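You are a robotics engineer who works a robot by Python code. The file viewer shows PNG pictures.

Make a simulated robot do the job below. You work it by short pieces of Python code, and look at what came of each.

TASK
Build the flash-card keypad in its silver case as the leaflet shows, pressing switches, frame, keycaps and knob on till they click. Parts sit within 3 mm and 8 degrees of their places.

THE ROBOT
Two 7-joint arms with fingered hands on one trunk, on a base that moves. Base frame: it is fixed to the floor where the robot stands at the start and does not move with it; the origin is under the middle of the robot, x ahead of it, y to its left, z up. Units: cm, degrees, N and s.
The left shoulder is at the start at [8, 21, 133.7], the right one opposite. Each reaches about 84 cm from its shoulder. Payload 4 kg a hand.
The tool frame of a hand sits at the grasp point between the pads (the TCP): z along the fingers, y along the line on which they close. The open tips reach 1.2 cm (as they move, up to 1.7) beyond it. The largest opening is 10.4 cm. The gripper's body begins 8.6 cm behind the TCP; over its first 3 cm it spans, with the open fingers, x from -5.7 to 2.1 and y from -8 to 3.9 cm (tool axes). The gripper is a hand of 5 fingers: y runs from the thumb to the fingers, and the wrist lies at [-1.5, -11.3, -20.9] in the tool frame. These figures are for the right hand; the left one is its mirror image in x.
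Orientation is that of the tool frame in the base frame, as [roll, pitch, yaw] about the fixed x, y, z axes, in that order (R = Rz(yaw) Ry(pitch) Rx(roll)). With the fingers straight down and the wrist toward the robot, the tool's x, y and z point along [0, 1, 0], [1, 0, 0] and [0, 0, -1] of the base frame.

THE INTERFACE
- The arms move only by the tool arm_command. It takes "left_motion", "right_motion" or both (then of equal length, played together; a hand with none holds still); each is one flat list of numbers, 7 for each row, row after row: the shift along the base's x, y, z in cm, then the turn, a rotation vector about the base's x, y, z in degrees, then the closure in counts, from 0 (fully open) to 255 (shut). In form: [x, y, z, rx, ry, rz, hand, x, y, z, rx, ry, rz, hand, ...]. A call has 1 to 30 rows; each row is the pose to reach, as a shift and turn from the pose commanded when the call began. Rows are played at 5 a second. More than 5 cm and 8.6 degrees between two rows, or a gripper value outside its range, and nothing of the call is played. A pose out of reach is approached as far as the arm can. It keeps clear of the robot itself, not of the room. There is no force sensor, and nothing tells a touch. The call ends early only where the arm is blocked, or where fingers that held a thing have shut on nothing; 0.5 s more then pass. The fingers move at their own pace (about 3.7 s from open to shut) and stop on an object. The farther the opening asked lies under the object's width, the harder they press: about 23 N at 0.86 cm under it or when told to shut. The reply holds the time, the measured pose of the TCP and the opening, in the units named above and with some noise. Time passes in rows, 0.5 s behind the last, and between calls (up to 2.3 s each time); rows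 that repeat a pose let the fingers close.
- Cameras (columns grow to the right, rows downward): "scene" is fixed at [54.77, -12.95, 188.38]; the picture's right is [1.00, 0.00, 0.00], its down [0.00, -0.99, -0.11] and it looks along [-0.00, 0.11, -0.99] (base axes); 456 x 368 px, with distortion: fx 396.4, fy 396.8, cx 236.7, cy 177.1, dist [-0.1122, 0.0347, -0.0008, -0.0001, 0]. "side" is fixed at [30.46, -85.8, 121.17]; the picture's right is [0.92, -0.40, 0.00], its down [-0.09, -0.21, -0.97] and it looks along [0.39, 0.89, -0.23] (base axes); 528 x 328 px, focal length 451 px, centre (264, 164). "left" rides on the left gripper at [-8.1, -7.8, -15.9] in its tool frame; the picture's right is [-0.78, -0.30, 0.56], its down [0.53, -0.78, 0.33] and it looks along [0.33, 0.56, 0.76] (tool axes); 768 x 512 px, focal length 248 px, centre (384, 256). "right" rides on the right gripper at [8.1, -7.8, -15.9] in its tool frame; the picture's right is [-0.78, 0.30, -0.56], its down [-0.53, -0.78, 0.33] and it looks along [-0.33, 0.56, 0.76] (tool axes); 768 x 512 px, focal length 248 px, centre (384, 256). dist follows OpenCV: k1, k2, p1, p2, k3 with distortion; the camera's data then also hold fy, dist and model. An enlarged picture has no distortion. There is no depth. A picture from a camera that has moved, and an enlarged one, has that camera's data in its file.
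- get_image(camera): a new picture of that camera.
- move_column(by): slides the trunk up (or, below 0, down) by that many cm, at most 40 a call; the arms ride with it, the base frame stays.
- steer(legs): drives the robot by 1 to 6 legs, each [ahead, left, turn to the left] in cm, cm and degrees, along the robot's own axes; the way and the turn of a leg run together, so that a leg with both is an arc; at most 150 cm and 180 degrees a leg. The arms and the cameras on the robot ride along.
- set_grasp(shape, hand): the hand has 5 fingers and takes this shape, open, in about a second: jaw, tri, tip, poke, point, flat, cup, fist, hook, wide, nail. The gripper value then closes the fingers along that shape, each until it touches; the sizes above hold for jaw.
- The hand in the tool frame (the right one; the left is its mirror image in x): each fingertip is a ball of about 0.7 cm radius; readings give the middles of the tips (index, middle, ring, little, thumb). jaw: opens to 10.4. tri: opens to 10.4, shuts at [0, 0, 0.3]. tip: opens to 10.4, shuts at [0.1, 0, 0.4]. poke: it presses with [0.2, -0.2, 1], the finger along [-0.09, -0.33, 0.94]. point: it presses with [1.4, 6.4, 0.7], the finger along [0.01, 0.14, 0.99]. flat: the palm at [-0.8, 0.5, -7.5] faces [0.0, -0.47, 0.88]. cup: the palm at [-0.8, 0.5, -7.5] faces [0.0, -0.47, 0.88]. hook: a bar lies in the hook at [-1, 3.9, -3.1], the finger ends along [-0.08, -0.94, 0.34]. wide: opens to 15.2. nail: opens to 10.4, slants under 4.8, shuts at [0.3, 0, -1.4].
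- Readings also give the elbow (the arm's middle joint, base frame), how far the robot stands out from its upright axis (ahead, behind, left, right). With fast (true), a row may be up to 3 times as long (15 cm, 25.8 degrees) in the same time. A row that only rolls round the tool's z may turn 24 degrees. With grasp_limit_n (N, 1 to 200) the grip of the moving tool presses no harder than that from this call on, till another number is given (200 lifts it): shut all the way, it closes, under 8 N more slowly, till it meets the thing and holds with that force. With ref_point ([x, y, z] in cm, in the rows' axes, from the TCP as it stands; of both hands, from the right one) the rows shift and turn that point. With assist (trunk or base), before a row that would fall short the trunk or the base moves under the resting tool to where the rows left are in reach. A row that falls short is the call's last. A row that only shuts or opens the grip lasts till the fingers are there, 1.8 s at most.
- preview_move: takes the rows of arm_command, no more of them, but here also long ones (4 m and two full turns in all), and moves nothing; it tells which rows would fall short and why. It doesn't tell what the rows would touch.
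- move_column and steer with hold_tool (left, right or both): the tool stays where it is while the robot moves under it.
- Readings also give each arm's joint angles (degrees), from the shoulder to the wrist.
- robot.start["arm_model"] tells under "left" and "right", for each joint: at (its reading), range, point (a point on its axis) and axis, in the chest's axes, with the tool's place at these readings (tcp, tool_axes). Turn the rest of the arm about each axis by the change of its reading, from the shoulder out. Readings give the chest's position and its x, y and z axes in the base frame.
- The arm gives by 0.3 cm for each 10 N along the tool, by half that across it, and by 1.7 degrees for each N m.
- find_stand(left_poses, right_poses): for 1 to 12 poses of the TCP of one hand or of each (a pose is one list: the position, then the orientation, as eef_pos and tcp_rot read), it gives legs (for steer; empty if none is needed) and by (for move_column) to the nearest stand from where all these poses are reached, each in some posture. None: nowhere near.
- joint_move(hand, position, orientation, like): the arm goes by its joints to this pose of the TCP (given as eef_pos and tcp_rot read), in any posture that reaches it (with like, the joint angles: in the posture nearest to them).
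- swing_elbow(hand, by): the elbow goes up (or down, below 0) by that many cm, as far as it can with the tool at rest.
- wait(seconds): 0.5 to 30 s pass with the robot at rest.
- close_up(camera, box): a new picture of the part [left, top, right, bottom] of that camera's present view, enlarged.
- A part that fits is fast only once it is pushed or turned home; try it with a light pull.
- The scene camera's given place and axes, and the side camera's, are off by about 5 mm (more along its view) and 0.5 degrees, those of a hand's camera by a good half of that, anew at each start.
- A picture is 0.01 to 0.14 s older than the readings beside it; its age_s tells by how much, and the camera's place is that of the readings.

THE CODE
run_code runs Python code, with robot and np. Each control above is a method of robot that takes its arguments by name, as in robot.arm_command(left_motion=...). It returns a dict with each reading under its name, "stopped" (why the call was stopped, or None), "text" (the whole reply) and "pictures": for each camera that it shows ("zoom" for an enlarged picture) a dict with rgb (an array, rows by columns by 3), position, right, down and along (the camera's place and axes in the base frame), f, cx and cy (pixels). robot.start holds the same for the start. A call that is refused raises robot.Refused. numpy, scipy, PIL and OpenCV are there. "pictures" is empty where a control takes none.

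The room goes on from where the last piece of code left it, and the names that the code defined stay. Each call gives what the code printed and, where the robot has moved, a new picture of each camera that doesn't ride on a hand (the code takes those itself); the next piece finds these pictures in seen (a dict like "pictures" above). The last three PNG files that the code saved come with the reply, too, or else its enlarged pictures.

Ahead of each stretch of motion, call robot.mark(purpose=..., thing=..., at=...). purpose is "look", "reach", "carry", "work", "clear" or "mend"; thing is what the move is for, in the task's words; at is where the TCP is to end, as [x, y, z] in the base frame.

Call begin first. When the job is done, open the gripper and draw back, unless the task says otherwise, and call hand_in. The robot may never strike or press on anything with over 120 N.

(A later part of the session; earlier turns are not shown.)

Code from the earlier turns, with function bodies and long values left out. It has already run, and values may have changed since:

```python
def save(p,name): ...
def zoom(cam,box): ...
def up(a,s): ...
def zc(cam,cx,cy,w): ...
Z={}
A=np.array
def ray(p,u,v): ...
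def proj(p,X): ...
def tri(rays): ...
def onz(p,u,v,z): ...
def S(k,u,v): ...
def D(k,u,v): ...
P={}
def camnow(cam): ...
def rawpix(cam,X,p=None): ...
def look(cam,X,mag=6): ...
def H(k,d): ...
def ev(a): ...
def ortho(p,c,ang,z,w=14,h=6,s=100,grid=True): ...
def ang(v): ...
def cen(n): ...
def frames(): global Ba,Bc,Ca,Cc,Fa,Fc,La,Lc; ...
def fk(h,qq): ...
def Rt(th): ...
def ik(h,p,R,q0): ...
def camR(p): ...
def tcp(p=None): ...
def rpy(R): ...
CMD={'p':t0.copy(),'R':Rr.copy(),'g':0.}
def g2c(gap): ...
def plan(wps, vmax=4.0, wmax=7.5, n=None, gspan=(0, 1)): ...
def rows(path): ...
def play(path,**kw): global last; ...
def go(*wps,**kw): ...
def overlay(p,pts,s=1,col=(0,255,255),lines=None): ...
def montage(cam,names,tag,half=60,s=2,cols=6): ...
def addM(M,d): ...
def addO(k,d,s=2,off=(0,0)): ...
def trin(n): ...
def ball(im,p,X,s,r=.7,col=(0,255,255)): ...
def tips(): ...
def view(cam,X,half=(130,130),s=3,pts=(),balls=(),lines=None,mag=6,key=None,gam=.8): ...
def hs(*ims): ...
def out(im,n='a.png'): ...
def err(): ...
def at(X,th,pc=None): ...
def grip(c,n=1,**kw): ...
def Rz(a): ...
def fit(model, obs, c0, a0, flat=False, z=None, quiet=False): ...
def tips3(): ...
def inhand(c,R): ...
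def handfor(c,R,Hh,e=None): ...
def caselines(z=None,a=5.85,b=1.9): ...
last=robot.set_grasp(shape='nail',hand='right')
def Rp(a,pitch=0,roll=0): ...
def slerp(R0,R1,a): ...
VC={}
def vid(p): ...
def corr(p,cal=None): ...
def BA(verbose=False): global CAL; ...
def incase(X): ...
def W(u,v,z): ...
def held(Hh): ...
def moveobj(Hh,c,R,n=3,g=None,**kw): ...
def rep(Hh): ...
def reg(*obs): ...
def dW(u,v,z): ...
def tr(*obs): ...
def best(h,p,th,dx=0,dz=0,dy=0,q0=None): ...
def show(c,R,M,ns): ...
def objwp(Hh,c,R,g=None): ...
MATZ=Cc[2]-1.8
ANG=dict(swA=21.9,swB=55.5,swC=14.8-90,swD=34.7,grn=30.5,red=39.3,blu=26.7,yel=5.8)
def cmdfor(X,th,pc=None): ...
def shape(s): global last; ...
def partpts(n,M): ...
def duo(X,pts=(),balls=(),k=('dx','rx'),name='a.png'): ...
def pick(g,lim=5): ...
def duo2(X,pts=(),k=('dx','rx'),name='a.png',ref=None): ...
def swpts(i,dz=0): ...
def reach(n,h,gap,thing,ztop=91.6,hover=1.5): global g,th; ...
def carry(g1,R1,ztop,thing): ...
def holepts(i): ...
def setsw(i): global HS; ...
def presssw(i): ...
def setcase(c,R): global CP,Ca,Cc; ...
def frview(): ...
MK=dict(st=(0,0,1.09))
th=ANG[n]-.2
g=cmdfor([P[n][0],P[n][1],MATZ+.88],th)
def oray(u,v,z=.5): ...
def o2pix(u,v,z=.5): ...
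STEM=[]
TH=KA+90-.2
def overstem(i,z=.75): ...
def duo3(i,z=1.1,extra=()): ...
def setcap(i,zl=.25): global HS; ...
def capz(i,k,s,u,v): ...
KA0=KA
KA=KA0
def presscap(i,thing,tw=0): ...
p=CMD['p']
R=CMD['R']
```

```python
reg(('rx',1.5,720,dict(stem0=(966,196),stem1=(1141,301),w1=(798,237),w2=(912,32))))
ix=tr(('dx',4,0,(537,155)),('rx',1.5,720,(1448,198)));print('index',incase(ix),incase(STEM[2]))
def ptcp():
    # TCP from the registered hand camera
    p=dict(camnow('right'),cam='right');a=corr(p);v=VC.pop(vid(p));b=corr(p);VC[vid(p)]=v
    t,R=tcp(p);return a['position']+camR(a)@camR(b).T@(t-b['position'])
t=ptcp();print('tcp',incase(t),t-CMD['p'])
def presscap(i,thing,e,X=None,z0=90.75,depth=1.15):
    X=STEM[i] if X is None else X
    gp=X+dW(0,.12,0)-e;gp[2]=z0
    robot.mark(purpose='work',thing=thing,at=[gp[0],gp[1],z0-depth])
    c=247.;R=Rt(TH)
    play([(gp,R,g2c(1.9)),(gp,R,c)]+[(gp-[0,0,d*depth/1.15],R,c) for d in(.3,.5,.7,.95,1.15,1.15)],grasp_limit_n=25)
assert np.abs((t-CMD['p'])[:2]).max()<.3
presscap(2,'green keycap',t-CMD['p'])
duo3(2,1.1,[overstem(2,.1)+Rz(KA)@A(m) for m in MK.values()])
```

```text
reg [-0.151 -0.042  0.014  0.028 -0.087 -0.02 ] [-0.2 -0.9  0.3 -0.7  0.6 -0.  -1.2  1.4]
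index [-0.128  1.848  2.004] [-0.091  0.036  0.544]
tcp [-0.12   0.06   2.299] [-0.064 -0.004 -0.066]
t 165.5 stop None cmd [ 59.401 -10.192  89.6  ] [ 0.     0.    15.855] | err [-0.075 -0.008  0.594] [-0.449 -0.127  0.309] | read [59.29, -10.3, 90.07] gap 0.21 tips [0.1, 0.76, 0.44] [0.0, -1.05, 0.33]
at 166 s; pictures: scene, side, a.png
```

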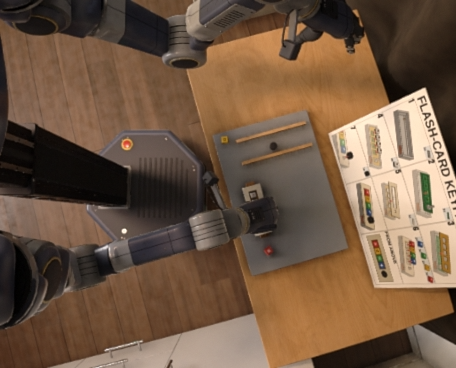

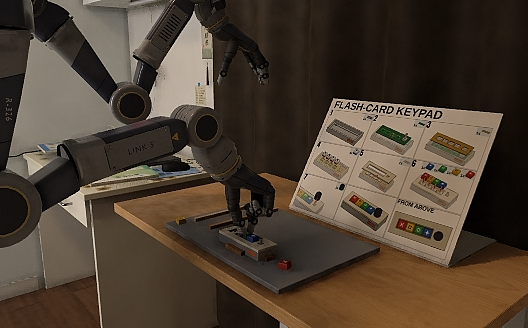

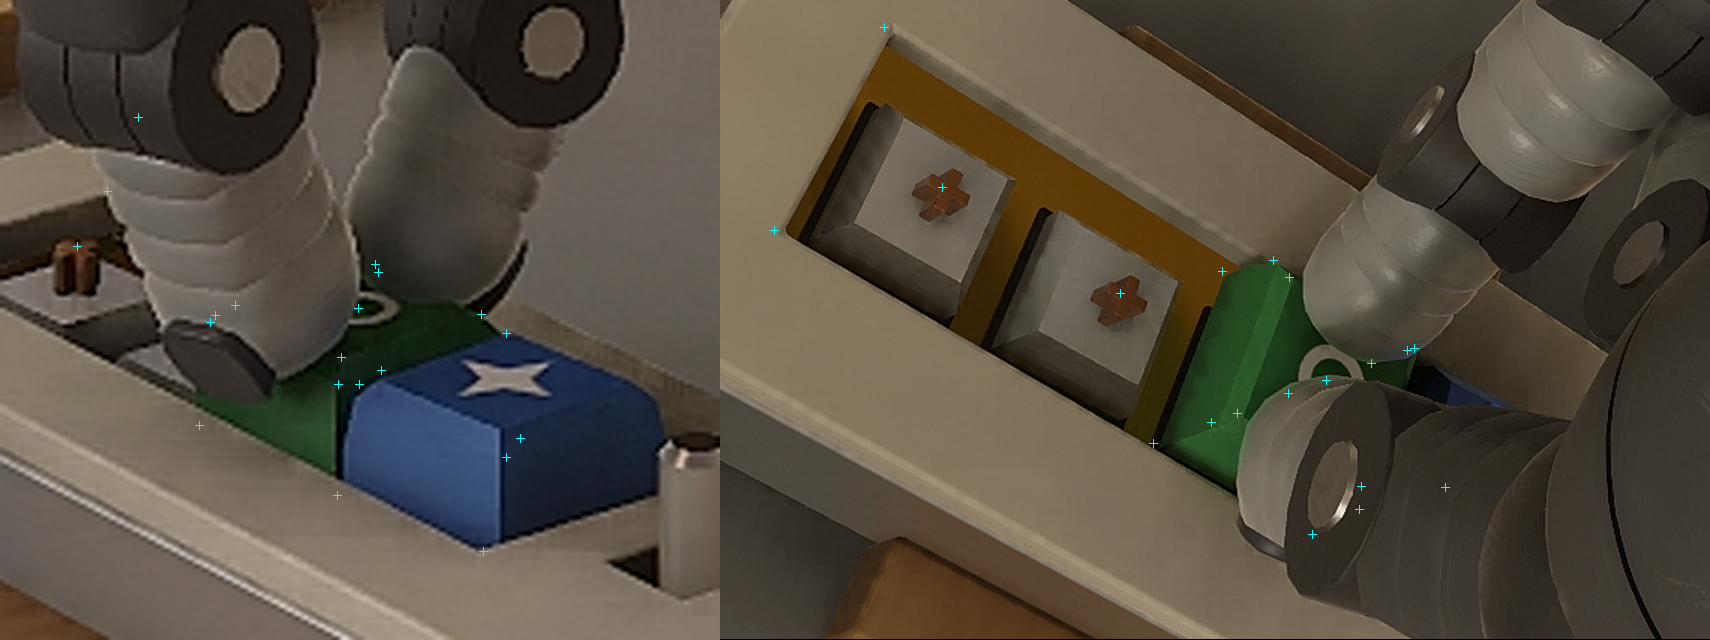

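```python
def reach(n,h,gap,thing,ztop=91.6,hover=1.5):
    global th,g
    th=ANG[n]-.2;g=cmdfor([P[n][0],P[n][1],MATZ+h],th);robot.mark(purpose='reach',thing=thing,at=list(g))
    p=CMD['p'];d=g-p;d[2]=0;d/=np.linalg.norm(d);R=Rt(th)
    a=p+d*.8;a[2]=max(ztop,p[2]);b=g-d*1.2;b[2]=max(ztop-.6,g[2]+hover+1)
    go((p+[0,0,1.6],None,None),(a,slerp(CMD['R'],R,.1),(CMD['g']+g2c(gap))/2),(b,R,g2c(gap)),(g+[0,0,hover],R,g2c(gap)),vmax=2.0,wmax=6.5)
E0=A([-.06,0,-.05]);n='yel';reach(n,.9,2.35,'yellow keycap',ztop=91.8,hover=1.4)
out(view('side',Cc+[0,0,.5],(200,110),3,key='dh',pts=STEM[:2]+[overstem(i,1.19) for i in(2,3)]),'b.png')
duo(P[n],partpts(n,MK),tips())
```

```text
t 169.0 stop None cmd [50.823  7.801 89.045] [0.  0.  5.6] | err [ 0.055  0.072 -0.051] [ 0.262 -0.005  0.459] | read [50.74, 7.75, 88.87] gap 2.31 tips [0.06, 1.81, 0.39] [0.0, -1.86, 0.26]
at 169 s; pictures: scene, side, b.png, a.png
```

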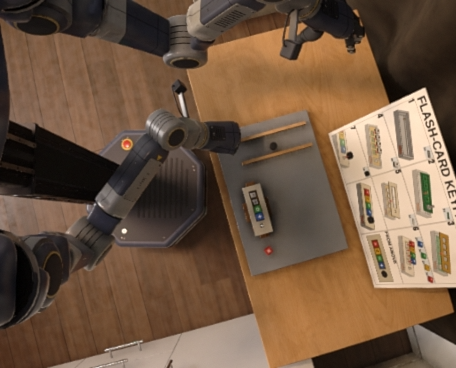

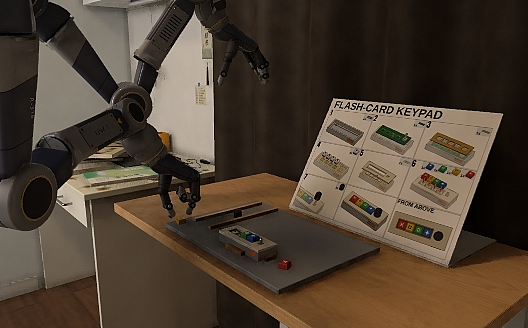

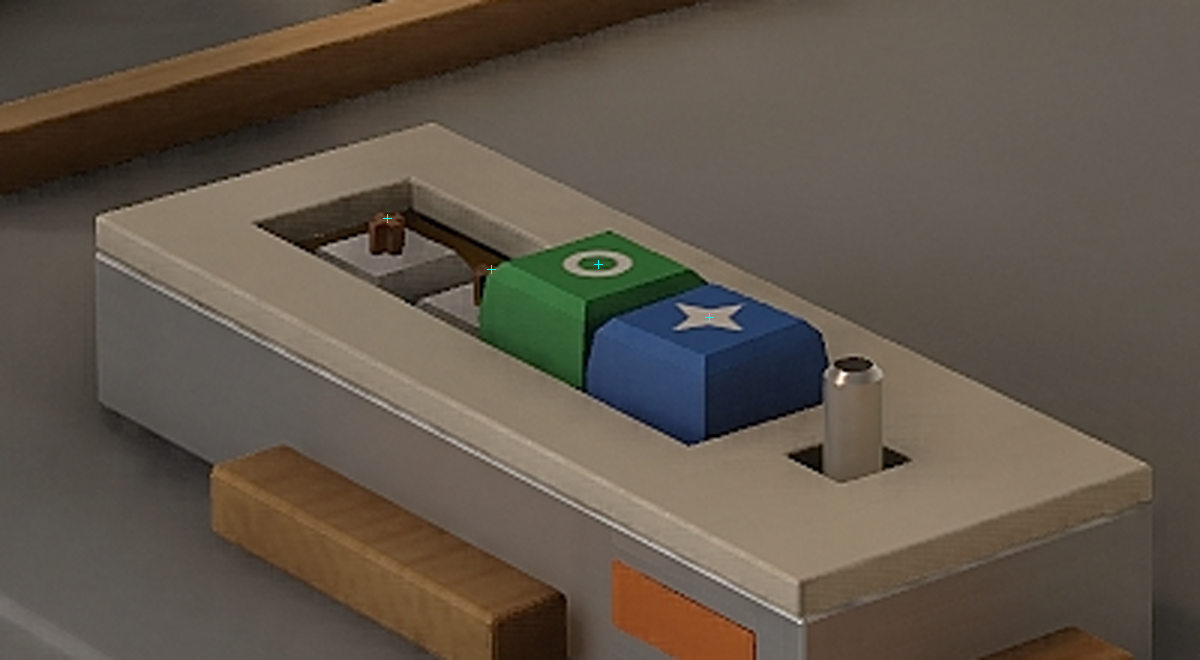

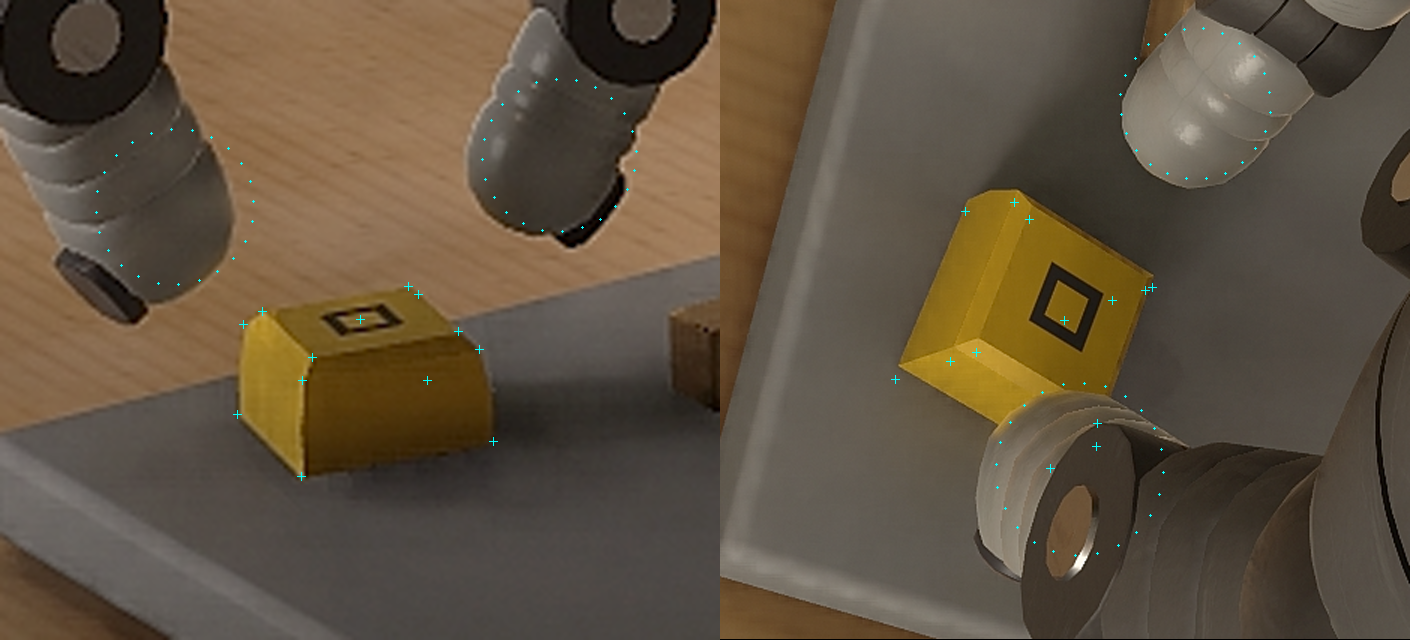

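```python
pick(g+CMD['R']@A([-.05,0,0]))
assert .9<last['right_finger_gap']<1.8
HKW=A([.06,-.12,1.36])
carry(cmdfor(overstem(1,.8)+dW(-.15,0,0),TH,HKW),Rt(TH),91.3,'yellow keycap')
duo3(1)
```

```text
t 171.0 stop None cmd [50.828  7.751 87.645] [0.  0.  5.6] | err [-0.268 -0.    -0.083] [0.237 0.174 0.371] | read [50.53, 7.6, 87.47] gap 1.3 tips [0.12, 1.39, 0.41] [0.02, -1.46, 0.31]
t 174.7 stop None cmd [58.842 -8.28  90.295] [ 0.     0.    15.855] | err [ 0.07  -0.066  0.07 ] [ 0.268  0.156 -0.136] | read [58.81, -8.39, 90.27] gap 1.31 tips [0.12, 1.39, 0.41] [0.02, -1.46, 0.31]
at 175 s; pictures: scene, side, a.png
```

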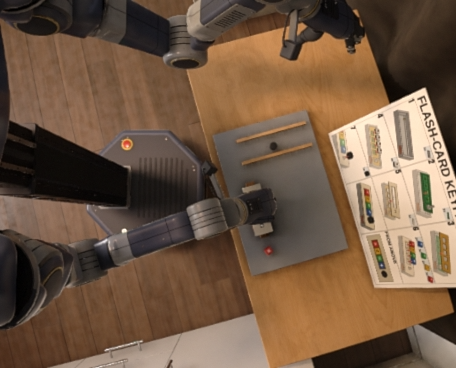

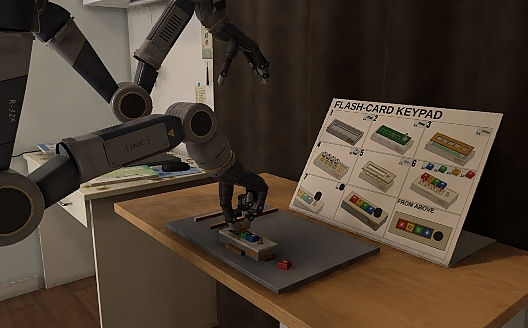

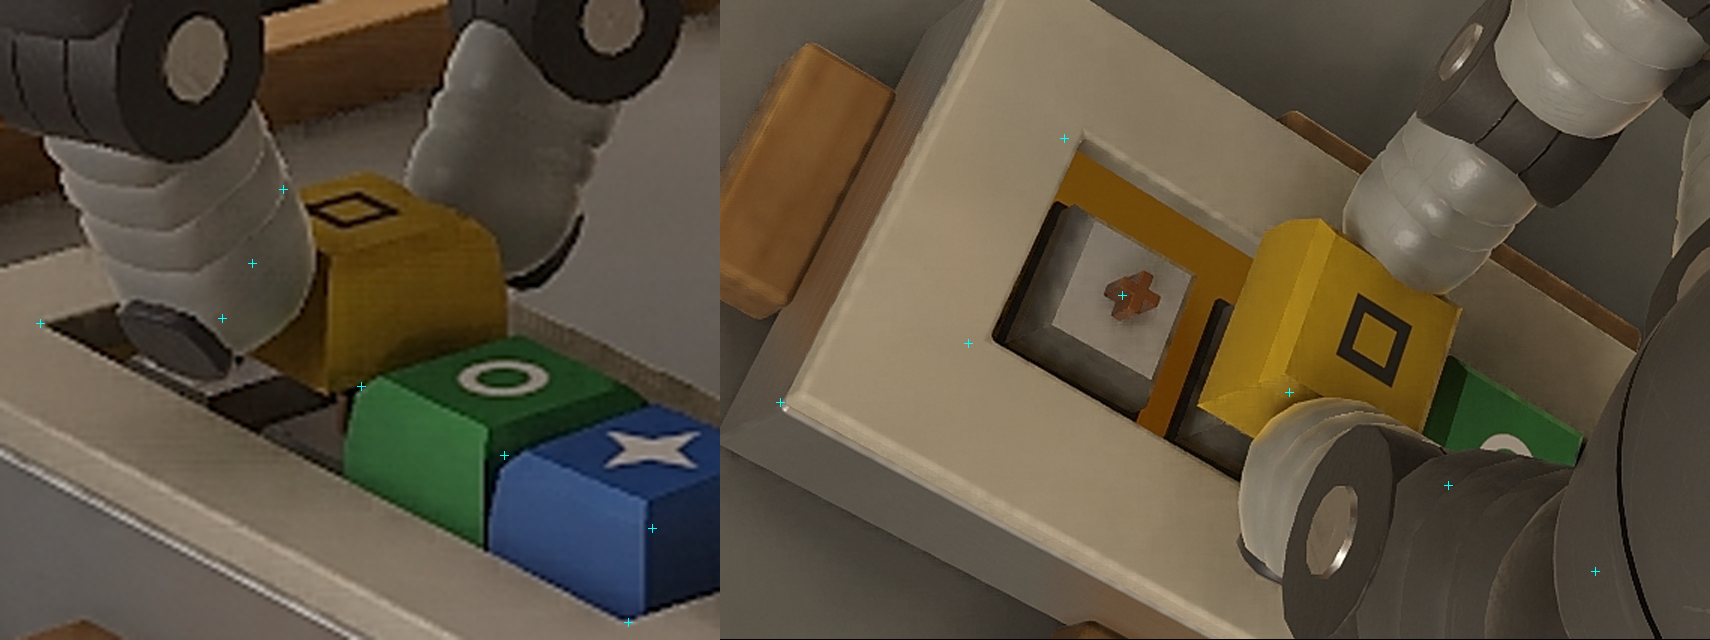

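```python
reg(('rx',1.5,720,dict(stem0=(1141,292),w1=(987,337),w2=(1084,129))))
Sc,SR=fit(MK,[('dx',4,0,dict(st=(351,209),t1=(370,171),s0=(499,238),b3=(327,393),t0=(472,219),t3=(331,252))),('rx',1.5,720,dict(st=(1374,340),b1=(1266,231),s1=(1320,218),t0=(1463,309),b2=(1197,405),t2=(1286,372))))],overstem(1),Ca)
setcap(1,.22)
```

```text
Traceback (most recent call last):
  File "code86", line 2
    Sc,SR=fit(MK,[('dx',4,0,dict(st=(351,209),t1=(370,171),s0=(499,238),b3=(327,393),t0=(472,219),t3=(331,252))),('rx',1.5,720,dict(st=(1374,340),b1=(1266,231),s1=(1320,218),t0=(1463,309),b2=(1197,405),t2=(1286,372))))],overstem(1),Ca)
                                                                                                                                                                                                                         ^
SyntaxError: closing parenthesis ')' does not match opening parenthesis '['
at 175 s; pictures: none, as the robot has not moved
```

```python
reg(('rx',1.5,720,dict(stem0=(1141,292),w1=(987,337),w2=(1084,129))))
o1=dict(st=(351,209),t1=(370,171),s0=(499,238),b3=(327,393),t0=(472,219),t3=(331,252))
o2=dict(st=(1374,340),b1=(1266,231),s1=(1320,218),t0=(1463,309),b2=(1197,405),t2=(1286,372))
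Sc,SR=fit(MK,[('dx',4,0,o1),('rx',1.5,720,o2)],overstem(1),Ca)
setcap(1,.22)
```

```text
reg [-0.138  0.047  0.003 -0.025 -0.079 -0.008] [ 0.  -1.4  0.2  0.2 -0.7  1.3]
fit [ 58.697  -8.189  88.953  -1.018  -0.892 -74.43 ] sd [0.015 0.015 0.013 0.671 0.842 0.483] res [ 0.2  0.3  0.2  0.2 -0.5 -0.4 -0.  -0.8  0.1 -0.4  0.3  0.5  0.7 -0.1  0.6 -0.1  0.3 -0.2 -2.2  0.5  0.6  0.1 -0.3  0.1]
centre [-2.197  0.107  0.868] [-1.018 -0.892 -0.785]
[-1.996  0.045  0.537]
[ 0.214 -0.159  1.413]
t 177.2 stop None cmd [58.825 -8.511 90.047] [-0.817 -0.71  16.254] | err [-0.098 -0.118 -0.082] [ 0.376  0.027 -0.13 ] | read [58.67, -8.66, 89.91] gap 2.39 tips [-0.05, 1.85, 0.38] [0.09, -1.91, 0.28]
at 177 s; pictures: scene, side, a.png
```

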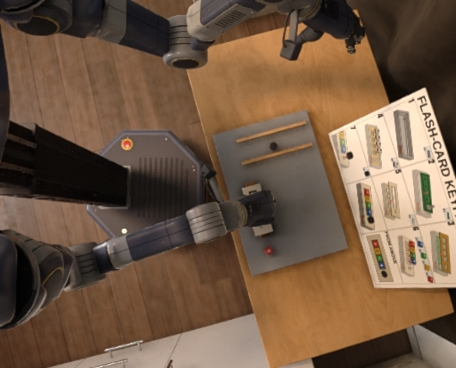

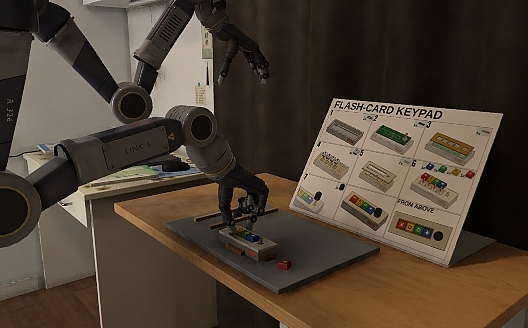

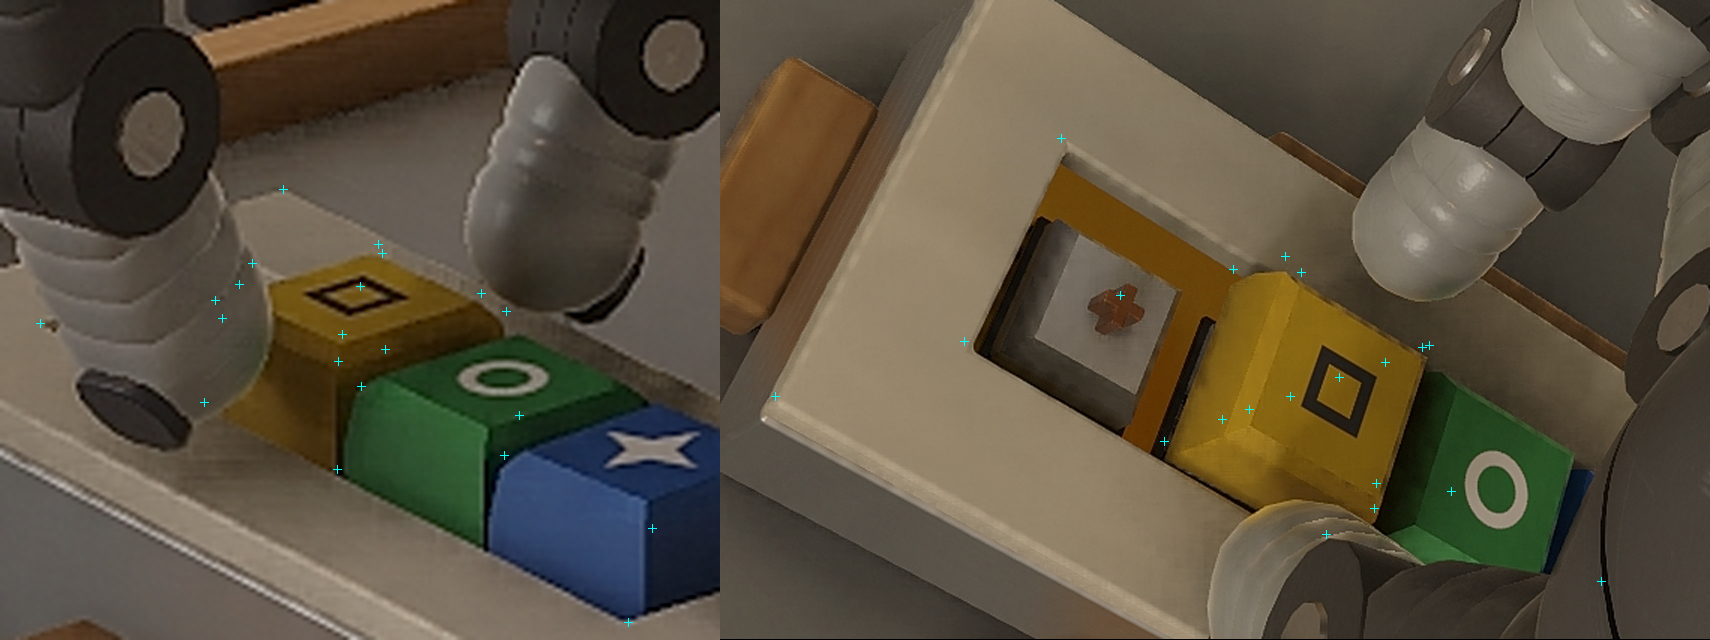

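```python
print('before',capz(1,'dx',4,356,296))
reg(('rx',1.5,720,dict(stem0=(1124,305),w1=(966,351),w2=(1066,140))))
t=ptcp();e=t-CMD['p'];print(incase(t),e);assert np.abs(e[:2]).max()<.3
presscap(1,'yellow keycap',e)
duo3(1,1.1,[overstem(1,.1)+Rz(KA)@A(m) for m in MK.values()])
```

```text
before [-2.007  0.03   1.312]
reg [-0.031 -0.045  0.063  0.02  -0.018 -0.006] [-0.1 -1.2  0.7 -0.8 -0.8  2. ]
[-1.801  0.078  1.828] [-0.045 -0.066 -0.134]
t 180.1 stop None cmd [58.853 -8.3   89.6  ] [ 0.     0.    15.855] | err [-0.183  0.095  0.518] [-0.27  -0.135  0.234] | read [58.74, -8.43, 90.07] gap 0.47 tips [0.07, 0.65, 0.32] [-0.15, -0.72, 0.22]
at 180 s; pictures: scene, side, a.png
```

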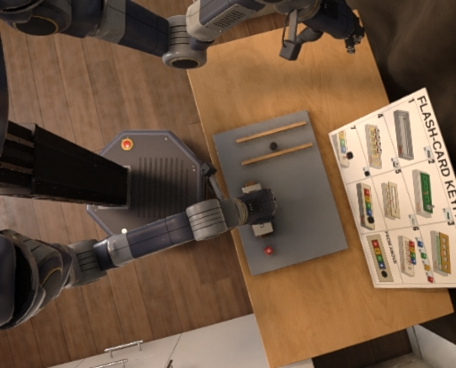

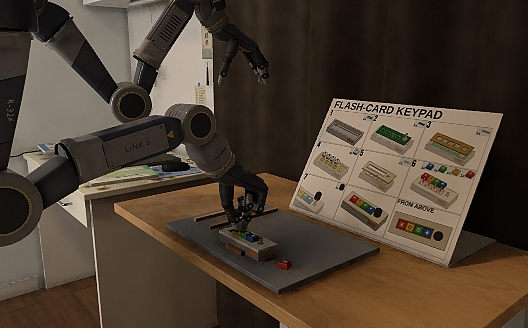

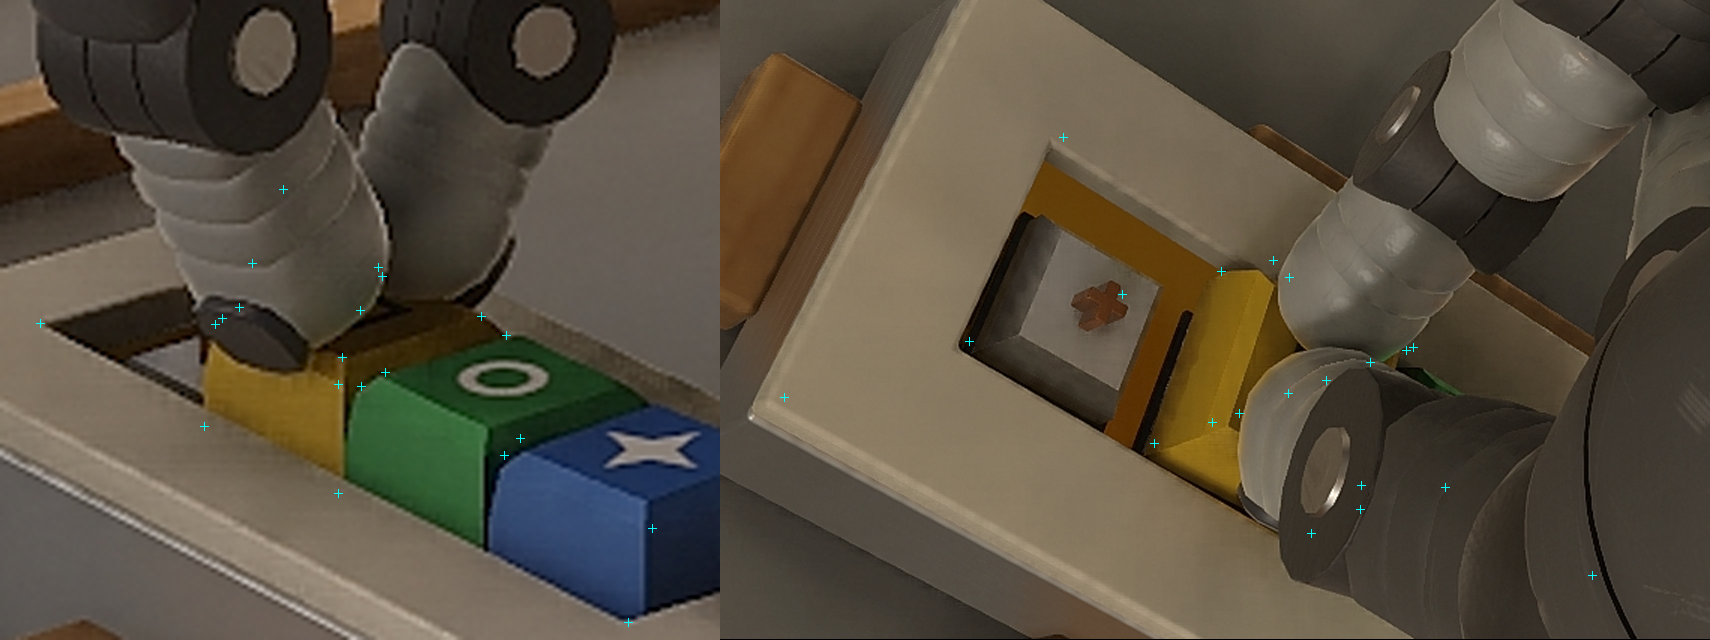

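```python
E0=A([-.08,-.07,-.05]);n='red';reach(n,.9,2.5,'red keycap',ztop=92,hover=1.4)
Z['s12']=look('scene',Cc)
out(hs(view('side',Cc+[0,0,.5],(150,90),3,key='dh',pts=STEM[:1]+[overstem(i,1.19) for i in(1,2,3)]),ortho(Z['s12'],W(-.5,0,0),KA,Cc[2]+1.0,10,5,100)),'b.png')
duo(P[n],partpts(n,MK),tips())
```

```text
t 182.7 stop None cmd [ 62.296 -20.557  89.045] [ 0.   0.  39.1] | err [-0.063 -0.238 -0.004] [0.208 0.068 0.166] | read [62.08, -20.82, 88.85] gap 2.42 tips [-0.03, 1.87, 0.3] [-0.03, -2.05, 0.24]
at 183 s; pictures: scene, side, b.png, a.png
```

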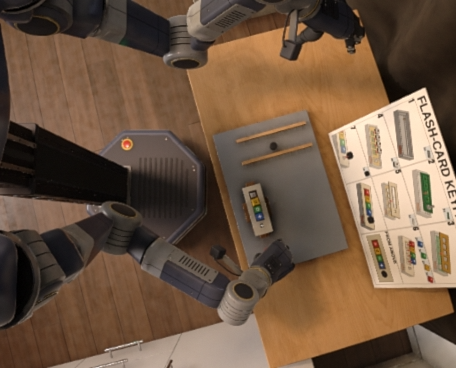

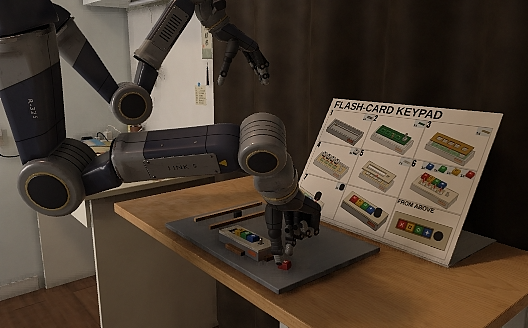

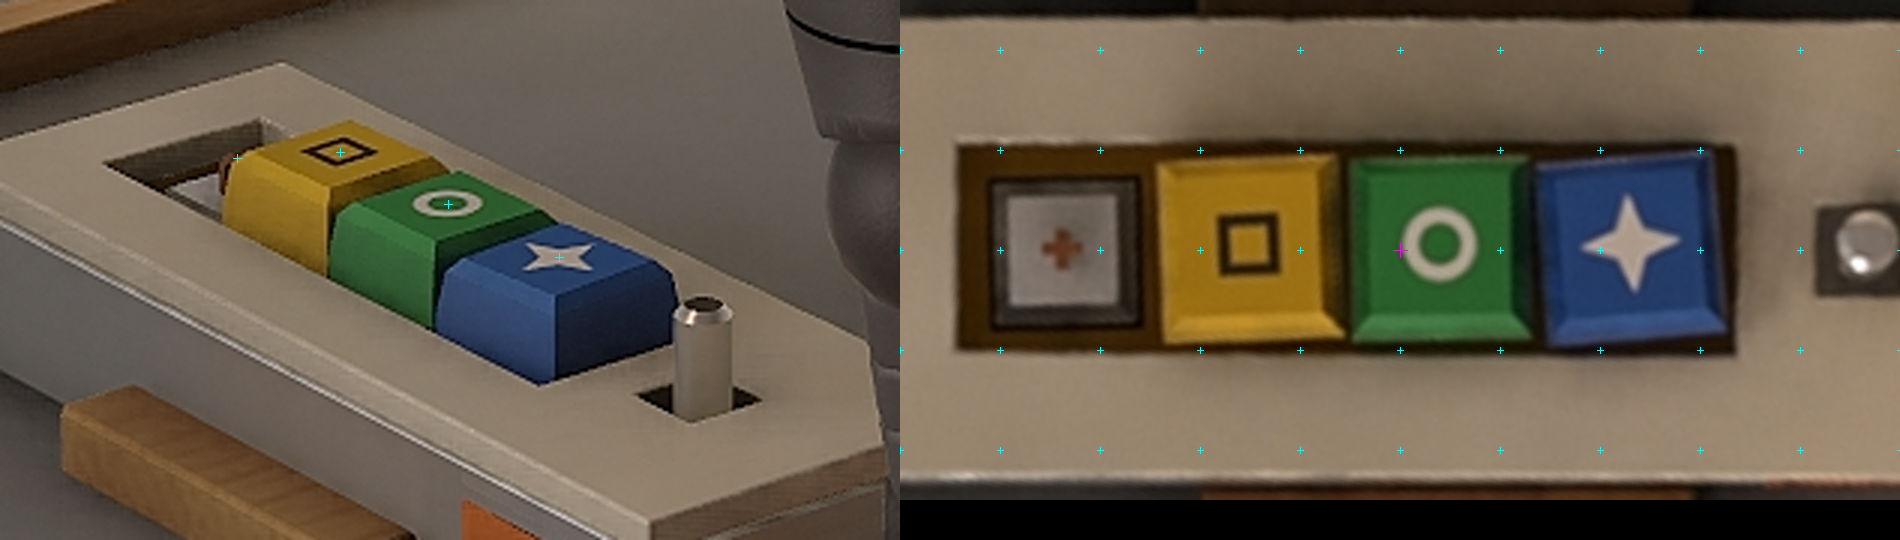

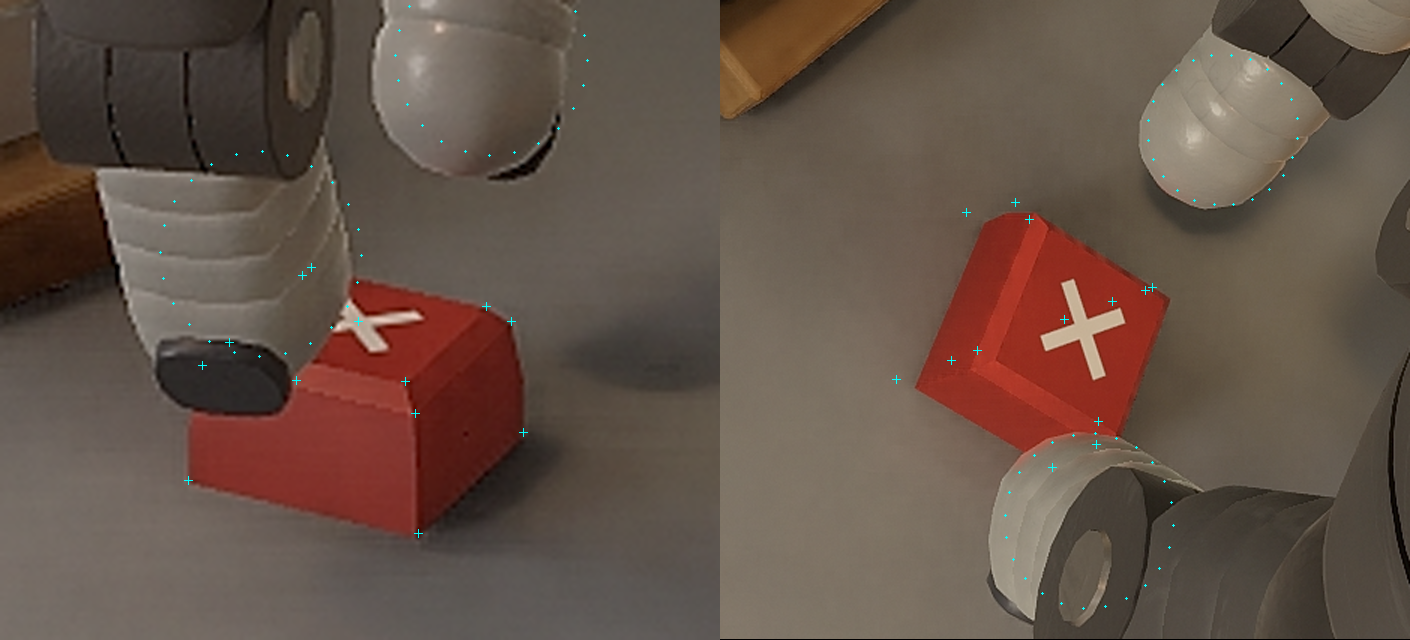

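```python
pick(g+[0,0,.04])
assert .9<last['right_finger_gap']<1.8
HKW=A([.08,-.14,1.38])
carry(cmdfor(overstem(0,.8)+dW(-.15,0,0),TH+.5,HKW),Rt(TH+.5),92.0,'red keycap')
duo3(0)
```

```text
t 185.0 stop None cmd [ 62.296 -20.557  87.685] [ 0.   0.  39.1] | err [ 0.019 -0.117 -0.035] [0.242 0.02  0.048] | read [62.28, -20.71, 87.67] gap 1.26 tips [0.11, 1.31, 0.41] [-0.03, -1.43, 0.31]
t 188.5 stop None cmd [58.356 -6.398 90.315] [ 0.     0.    16.355] | err [ 0.004 -0.061  0.008] [ 0.159 -0.107  0.061] | read [58.3, -6.5, 90.19] gap 1.22 tips [0.1, 1.21, 0.44] [-0.03, -1.43, 0.31]
at 188 s; pictures: scene, side, a.png
```

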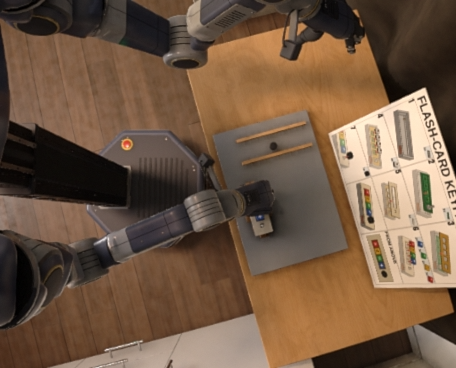

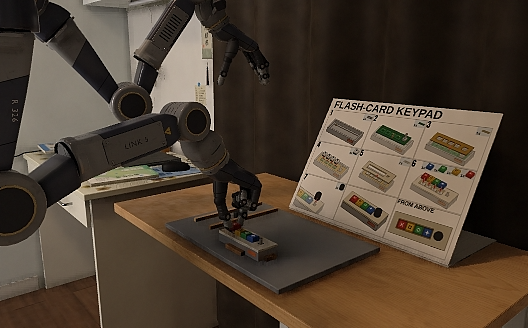

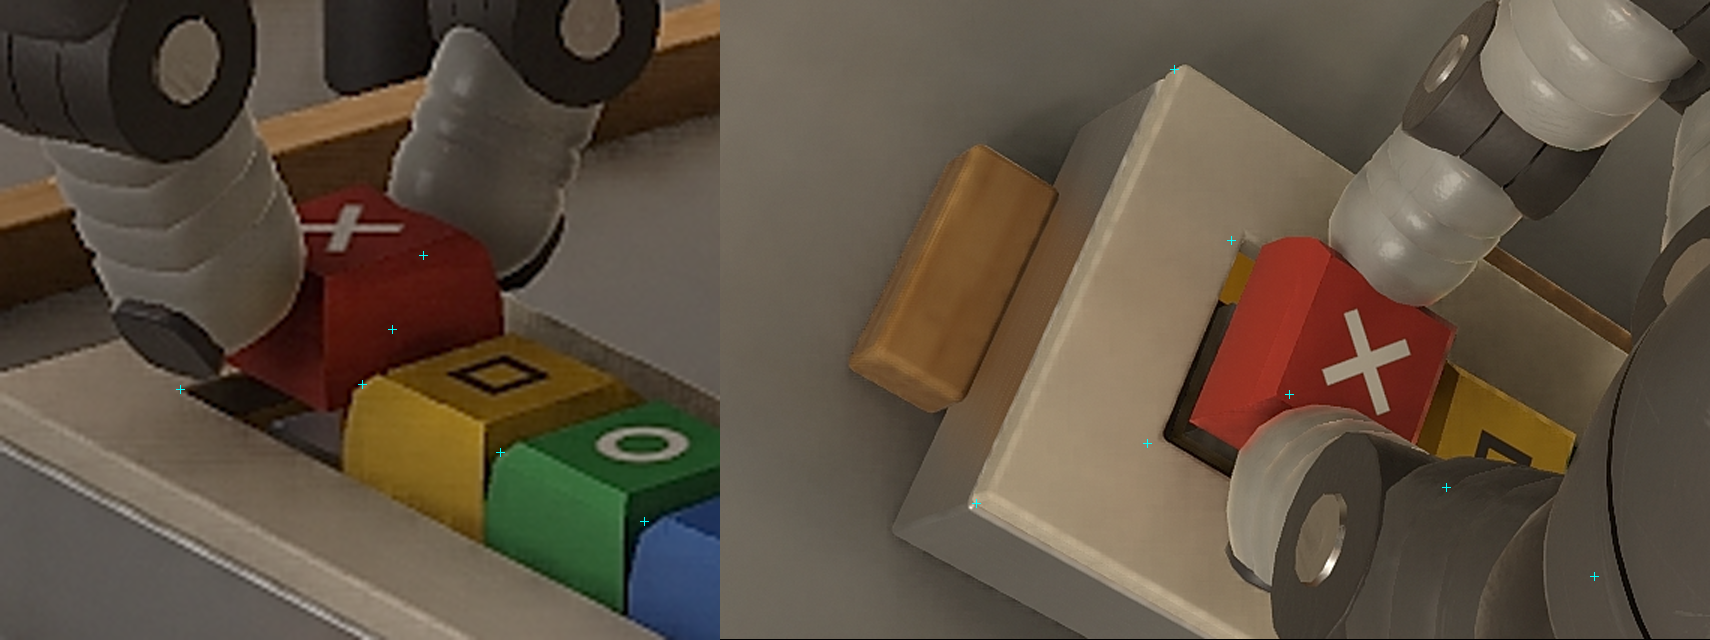

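```python
reg(('rx',1.5,720,dict(w1=(1159,440),w2=(1242,232),f2=(1184,63),f1=(984,494))))
o1=dict(st=(345,228),t1=(363,190),s0=(490,250),b3=(326,413),t0=(465,234),s3=(323,297))
o2=dict(st=(1367,362),b1=(1262,246),s1=(1316,237),t0=(1456,327),b2=(1190,421))
Sc,SR=fit(MK,[('dx',4,0,o1),('rx',1.5,720,o2)],overstem(0),Ca)
setcap(0,.22)
```

```text
reg [-0.07   0.057  0.013 -0.021 -0.054 -0.018] [-0.9 -1.4 -0.3  0.7 -0.2 -0.2  1.1  1. ]
fit [ 58.116  -6.498  88.878   1.581  -0.775 -73.975] sd [0.016 0.016 0.014 0.786 1.054 0.581] res [ 0.6 -0.   0.9 -0.9  0.3 -0.4  0.3 -1.3  0.4 -0.7  0.4  1.   0.1 -0.4  0.6 -0.1 -0.5 -0.1 -1.9  1.5 -0.1  0.5]
centre [-3.982  0.026  0.793] [ 1.581 -0.775 -0.33 ]
[-3.896  0.048  0.543]
[ 0.029 -0.241  1.446]
t 191.1 stop None cmd [58.436 -6.481 90.137] [ 1.262 -0.627 16.363] | err [-0.045 -0.028  0.075] [0.003 0.201 0.181] | read [58.36, -6.63, 90.13] gap 2.05 tips [0.04, 1.78, 0.42] [0.0, -1.92, 0.22]
at 191 s; pictures: scene, side, a.png
```

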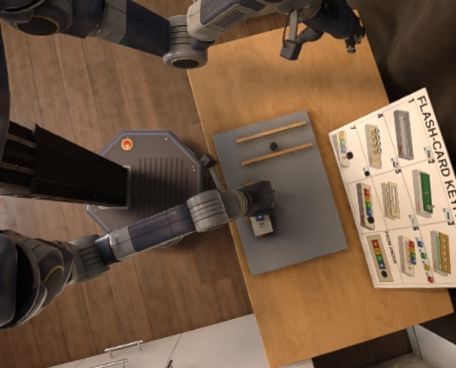

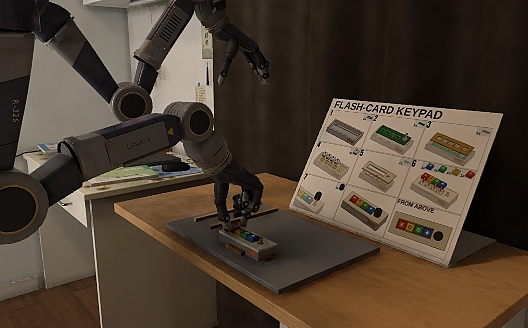

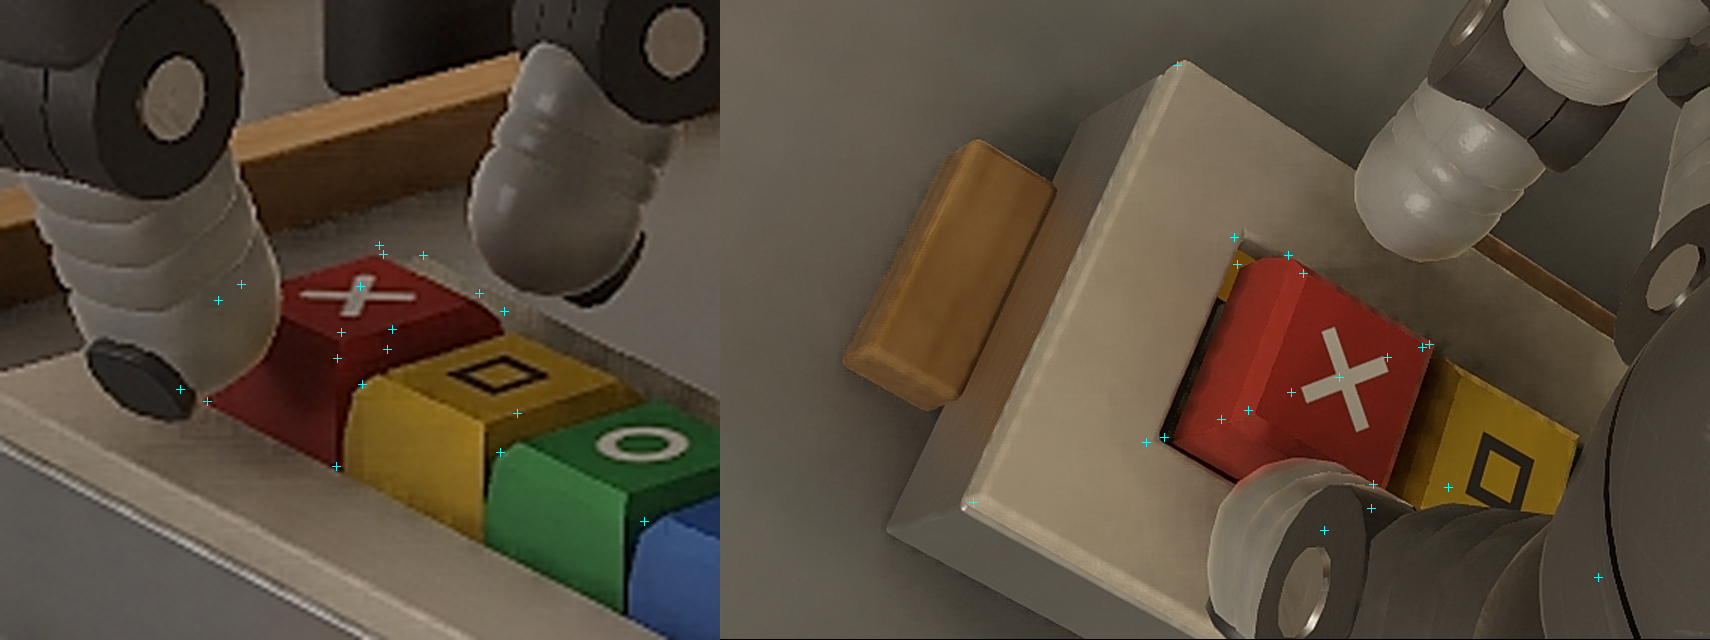

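```python
print('before',capz(0,'dx',4,358,296))
reg(('rx',1.5,720,dict(w1=(1156,439),w2=(1242,230),f2=(1184,58),f1=(976,495))))
t=ptcp();e=t-CMD['p'];print(incase(t),e);assert np.abs(e[:2]).max()<.3
presscap(0,'red keycap',e)
duo3(0,1.1,[overstem(0,.1)+Rz(KA)@A(m) for m in MK.values()])
```

```text
before [-3.903  0.039  1.31 ]
reg [-0.049  0.056  0.06  -0.024 -0.043 -0.016] [-1.2 -1.2 -0.6  0.6 -0.2  0.2  1.7  0.5]
[-3.89   0.249  2.027] [-0.08  -0.043 -0.025]
t 193.9 stop None cmd [58.357 -6.498 89.6  ] [ 0.     0.    15.855] | err [0.107 0.12  0.491] [-0.436 -0.131  0.321] | read [58.25, -6.61, 90.05] gap 0.57 tips [0.04, 0.95, 0.39] [-0.03, -0.92, 0.28]
at 194 s; pictures: scene, side, a.png
```

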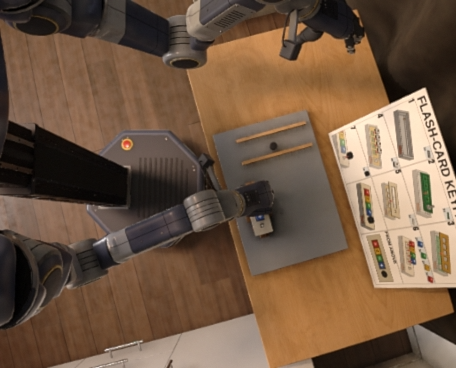

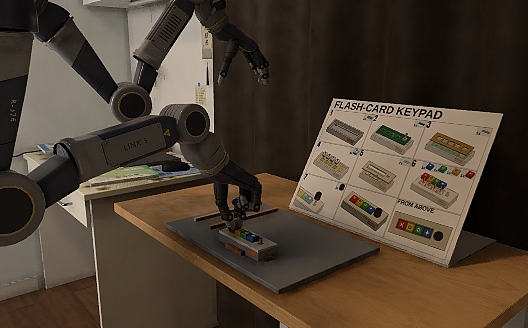

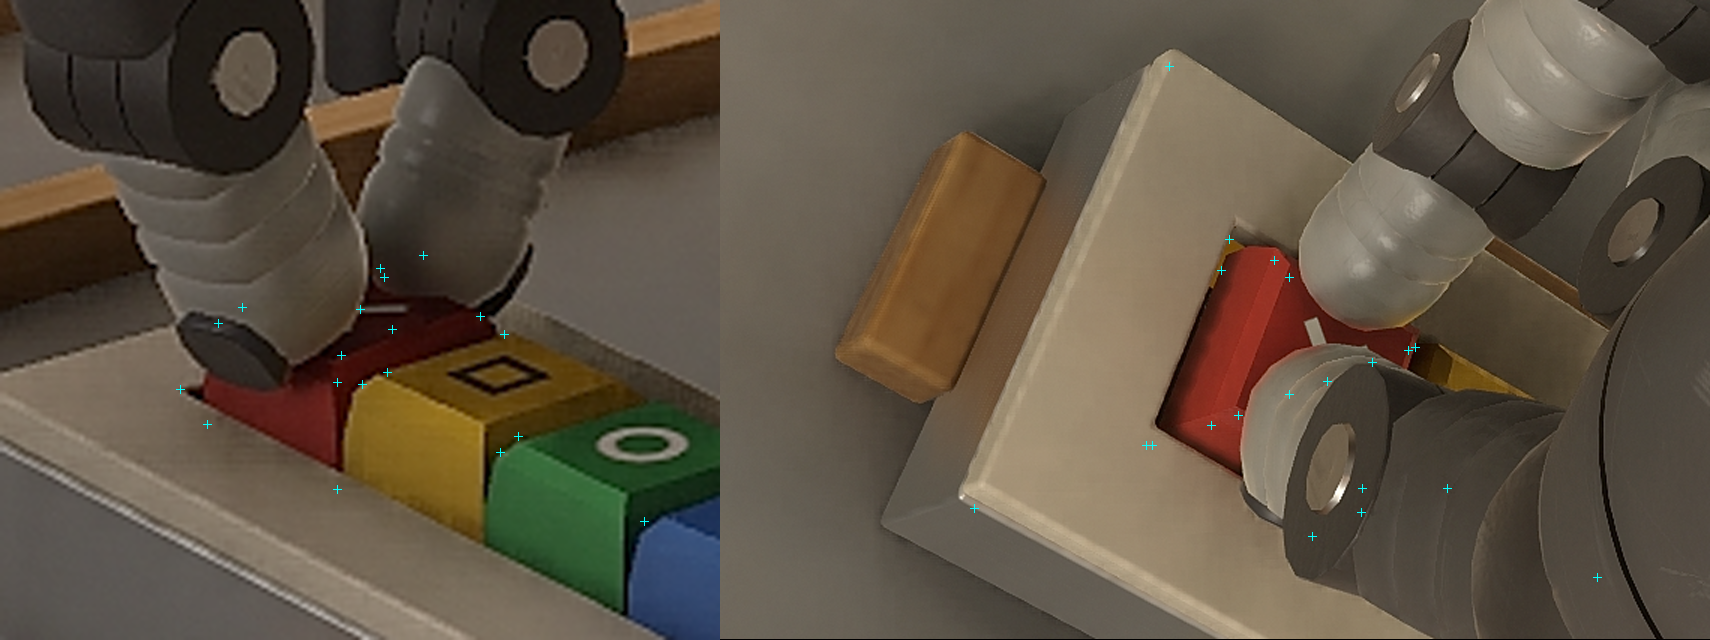

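```python
ANG['knob']=TH+.2;E0=A([-.08,-.03,-.06]);n='knob';reach(n,1.0,2.7,'knob',ztop=91.8,hover=1.7)
Z['s12']=look('scene',Cc)
out(hs(view('side',Cc+[0,0,.5],(150,90),3,key='dh',pts=[P['shaftC']]+[overstem(i,1.19) for i in(0,1,2,3)]),ortho(Z['s12'],W(0,0,0),KA,Cc[2]+1.0,10.4,5,95)),'b.png')
def ring(c,r,R=np.eye(3),n=12): return [A(c)+R@ev(a)*r for a in np.arange(n)*360/n]
duo(P[n],ring(P[n],.9)+[P[n]]+ring([P[n][0],P[n][1],MATZ],.95),tips())
```

```text
t 196.5 stop None cmd [63.454  6.262 89.455] [ 0.     0.    15.855] | err [-0.044  0.119 -0.076] [-0.051 -0.054  0.255] | read [63.38, 6.15, 89.35] gap 2.75 tips [0.1, 1.99, 0.42] [0.01, -2.14, 0.33]
at 196 s; pictures: scene, side, b.png, a.png
```

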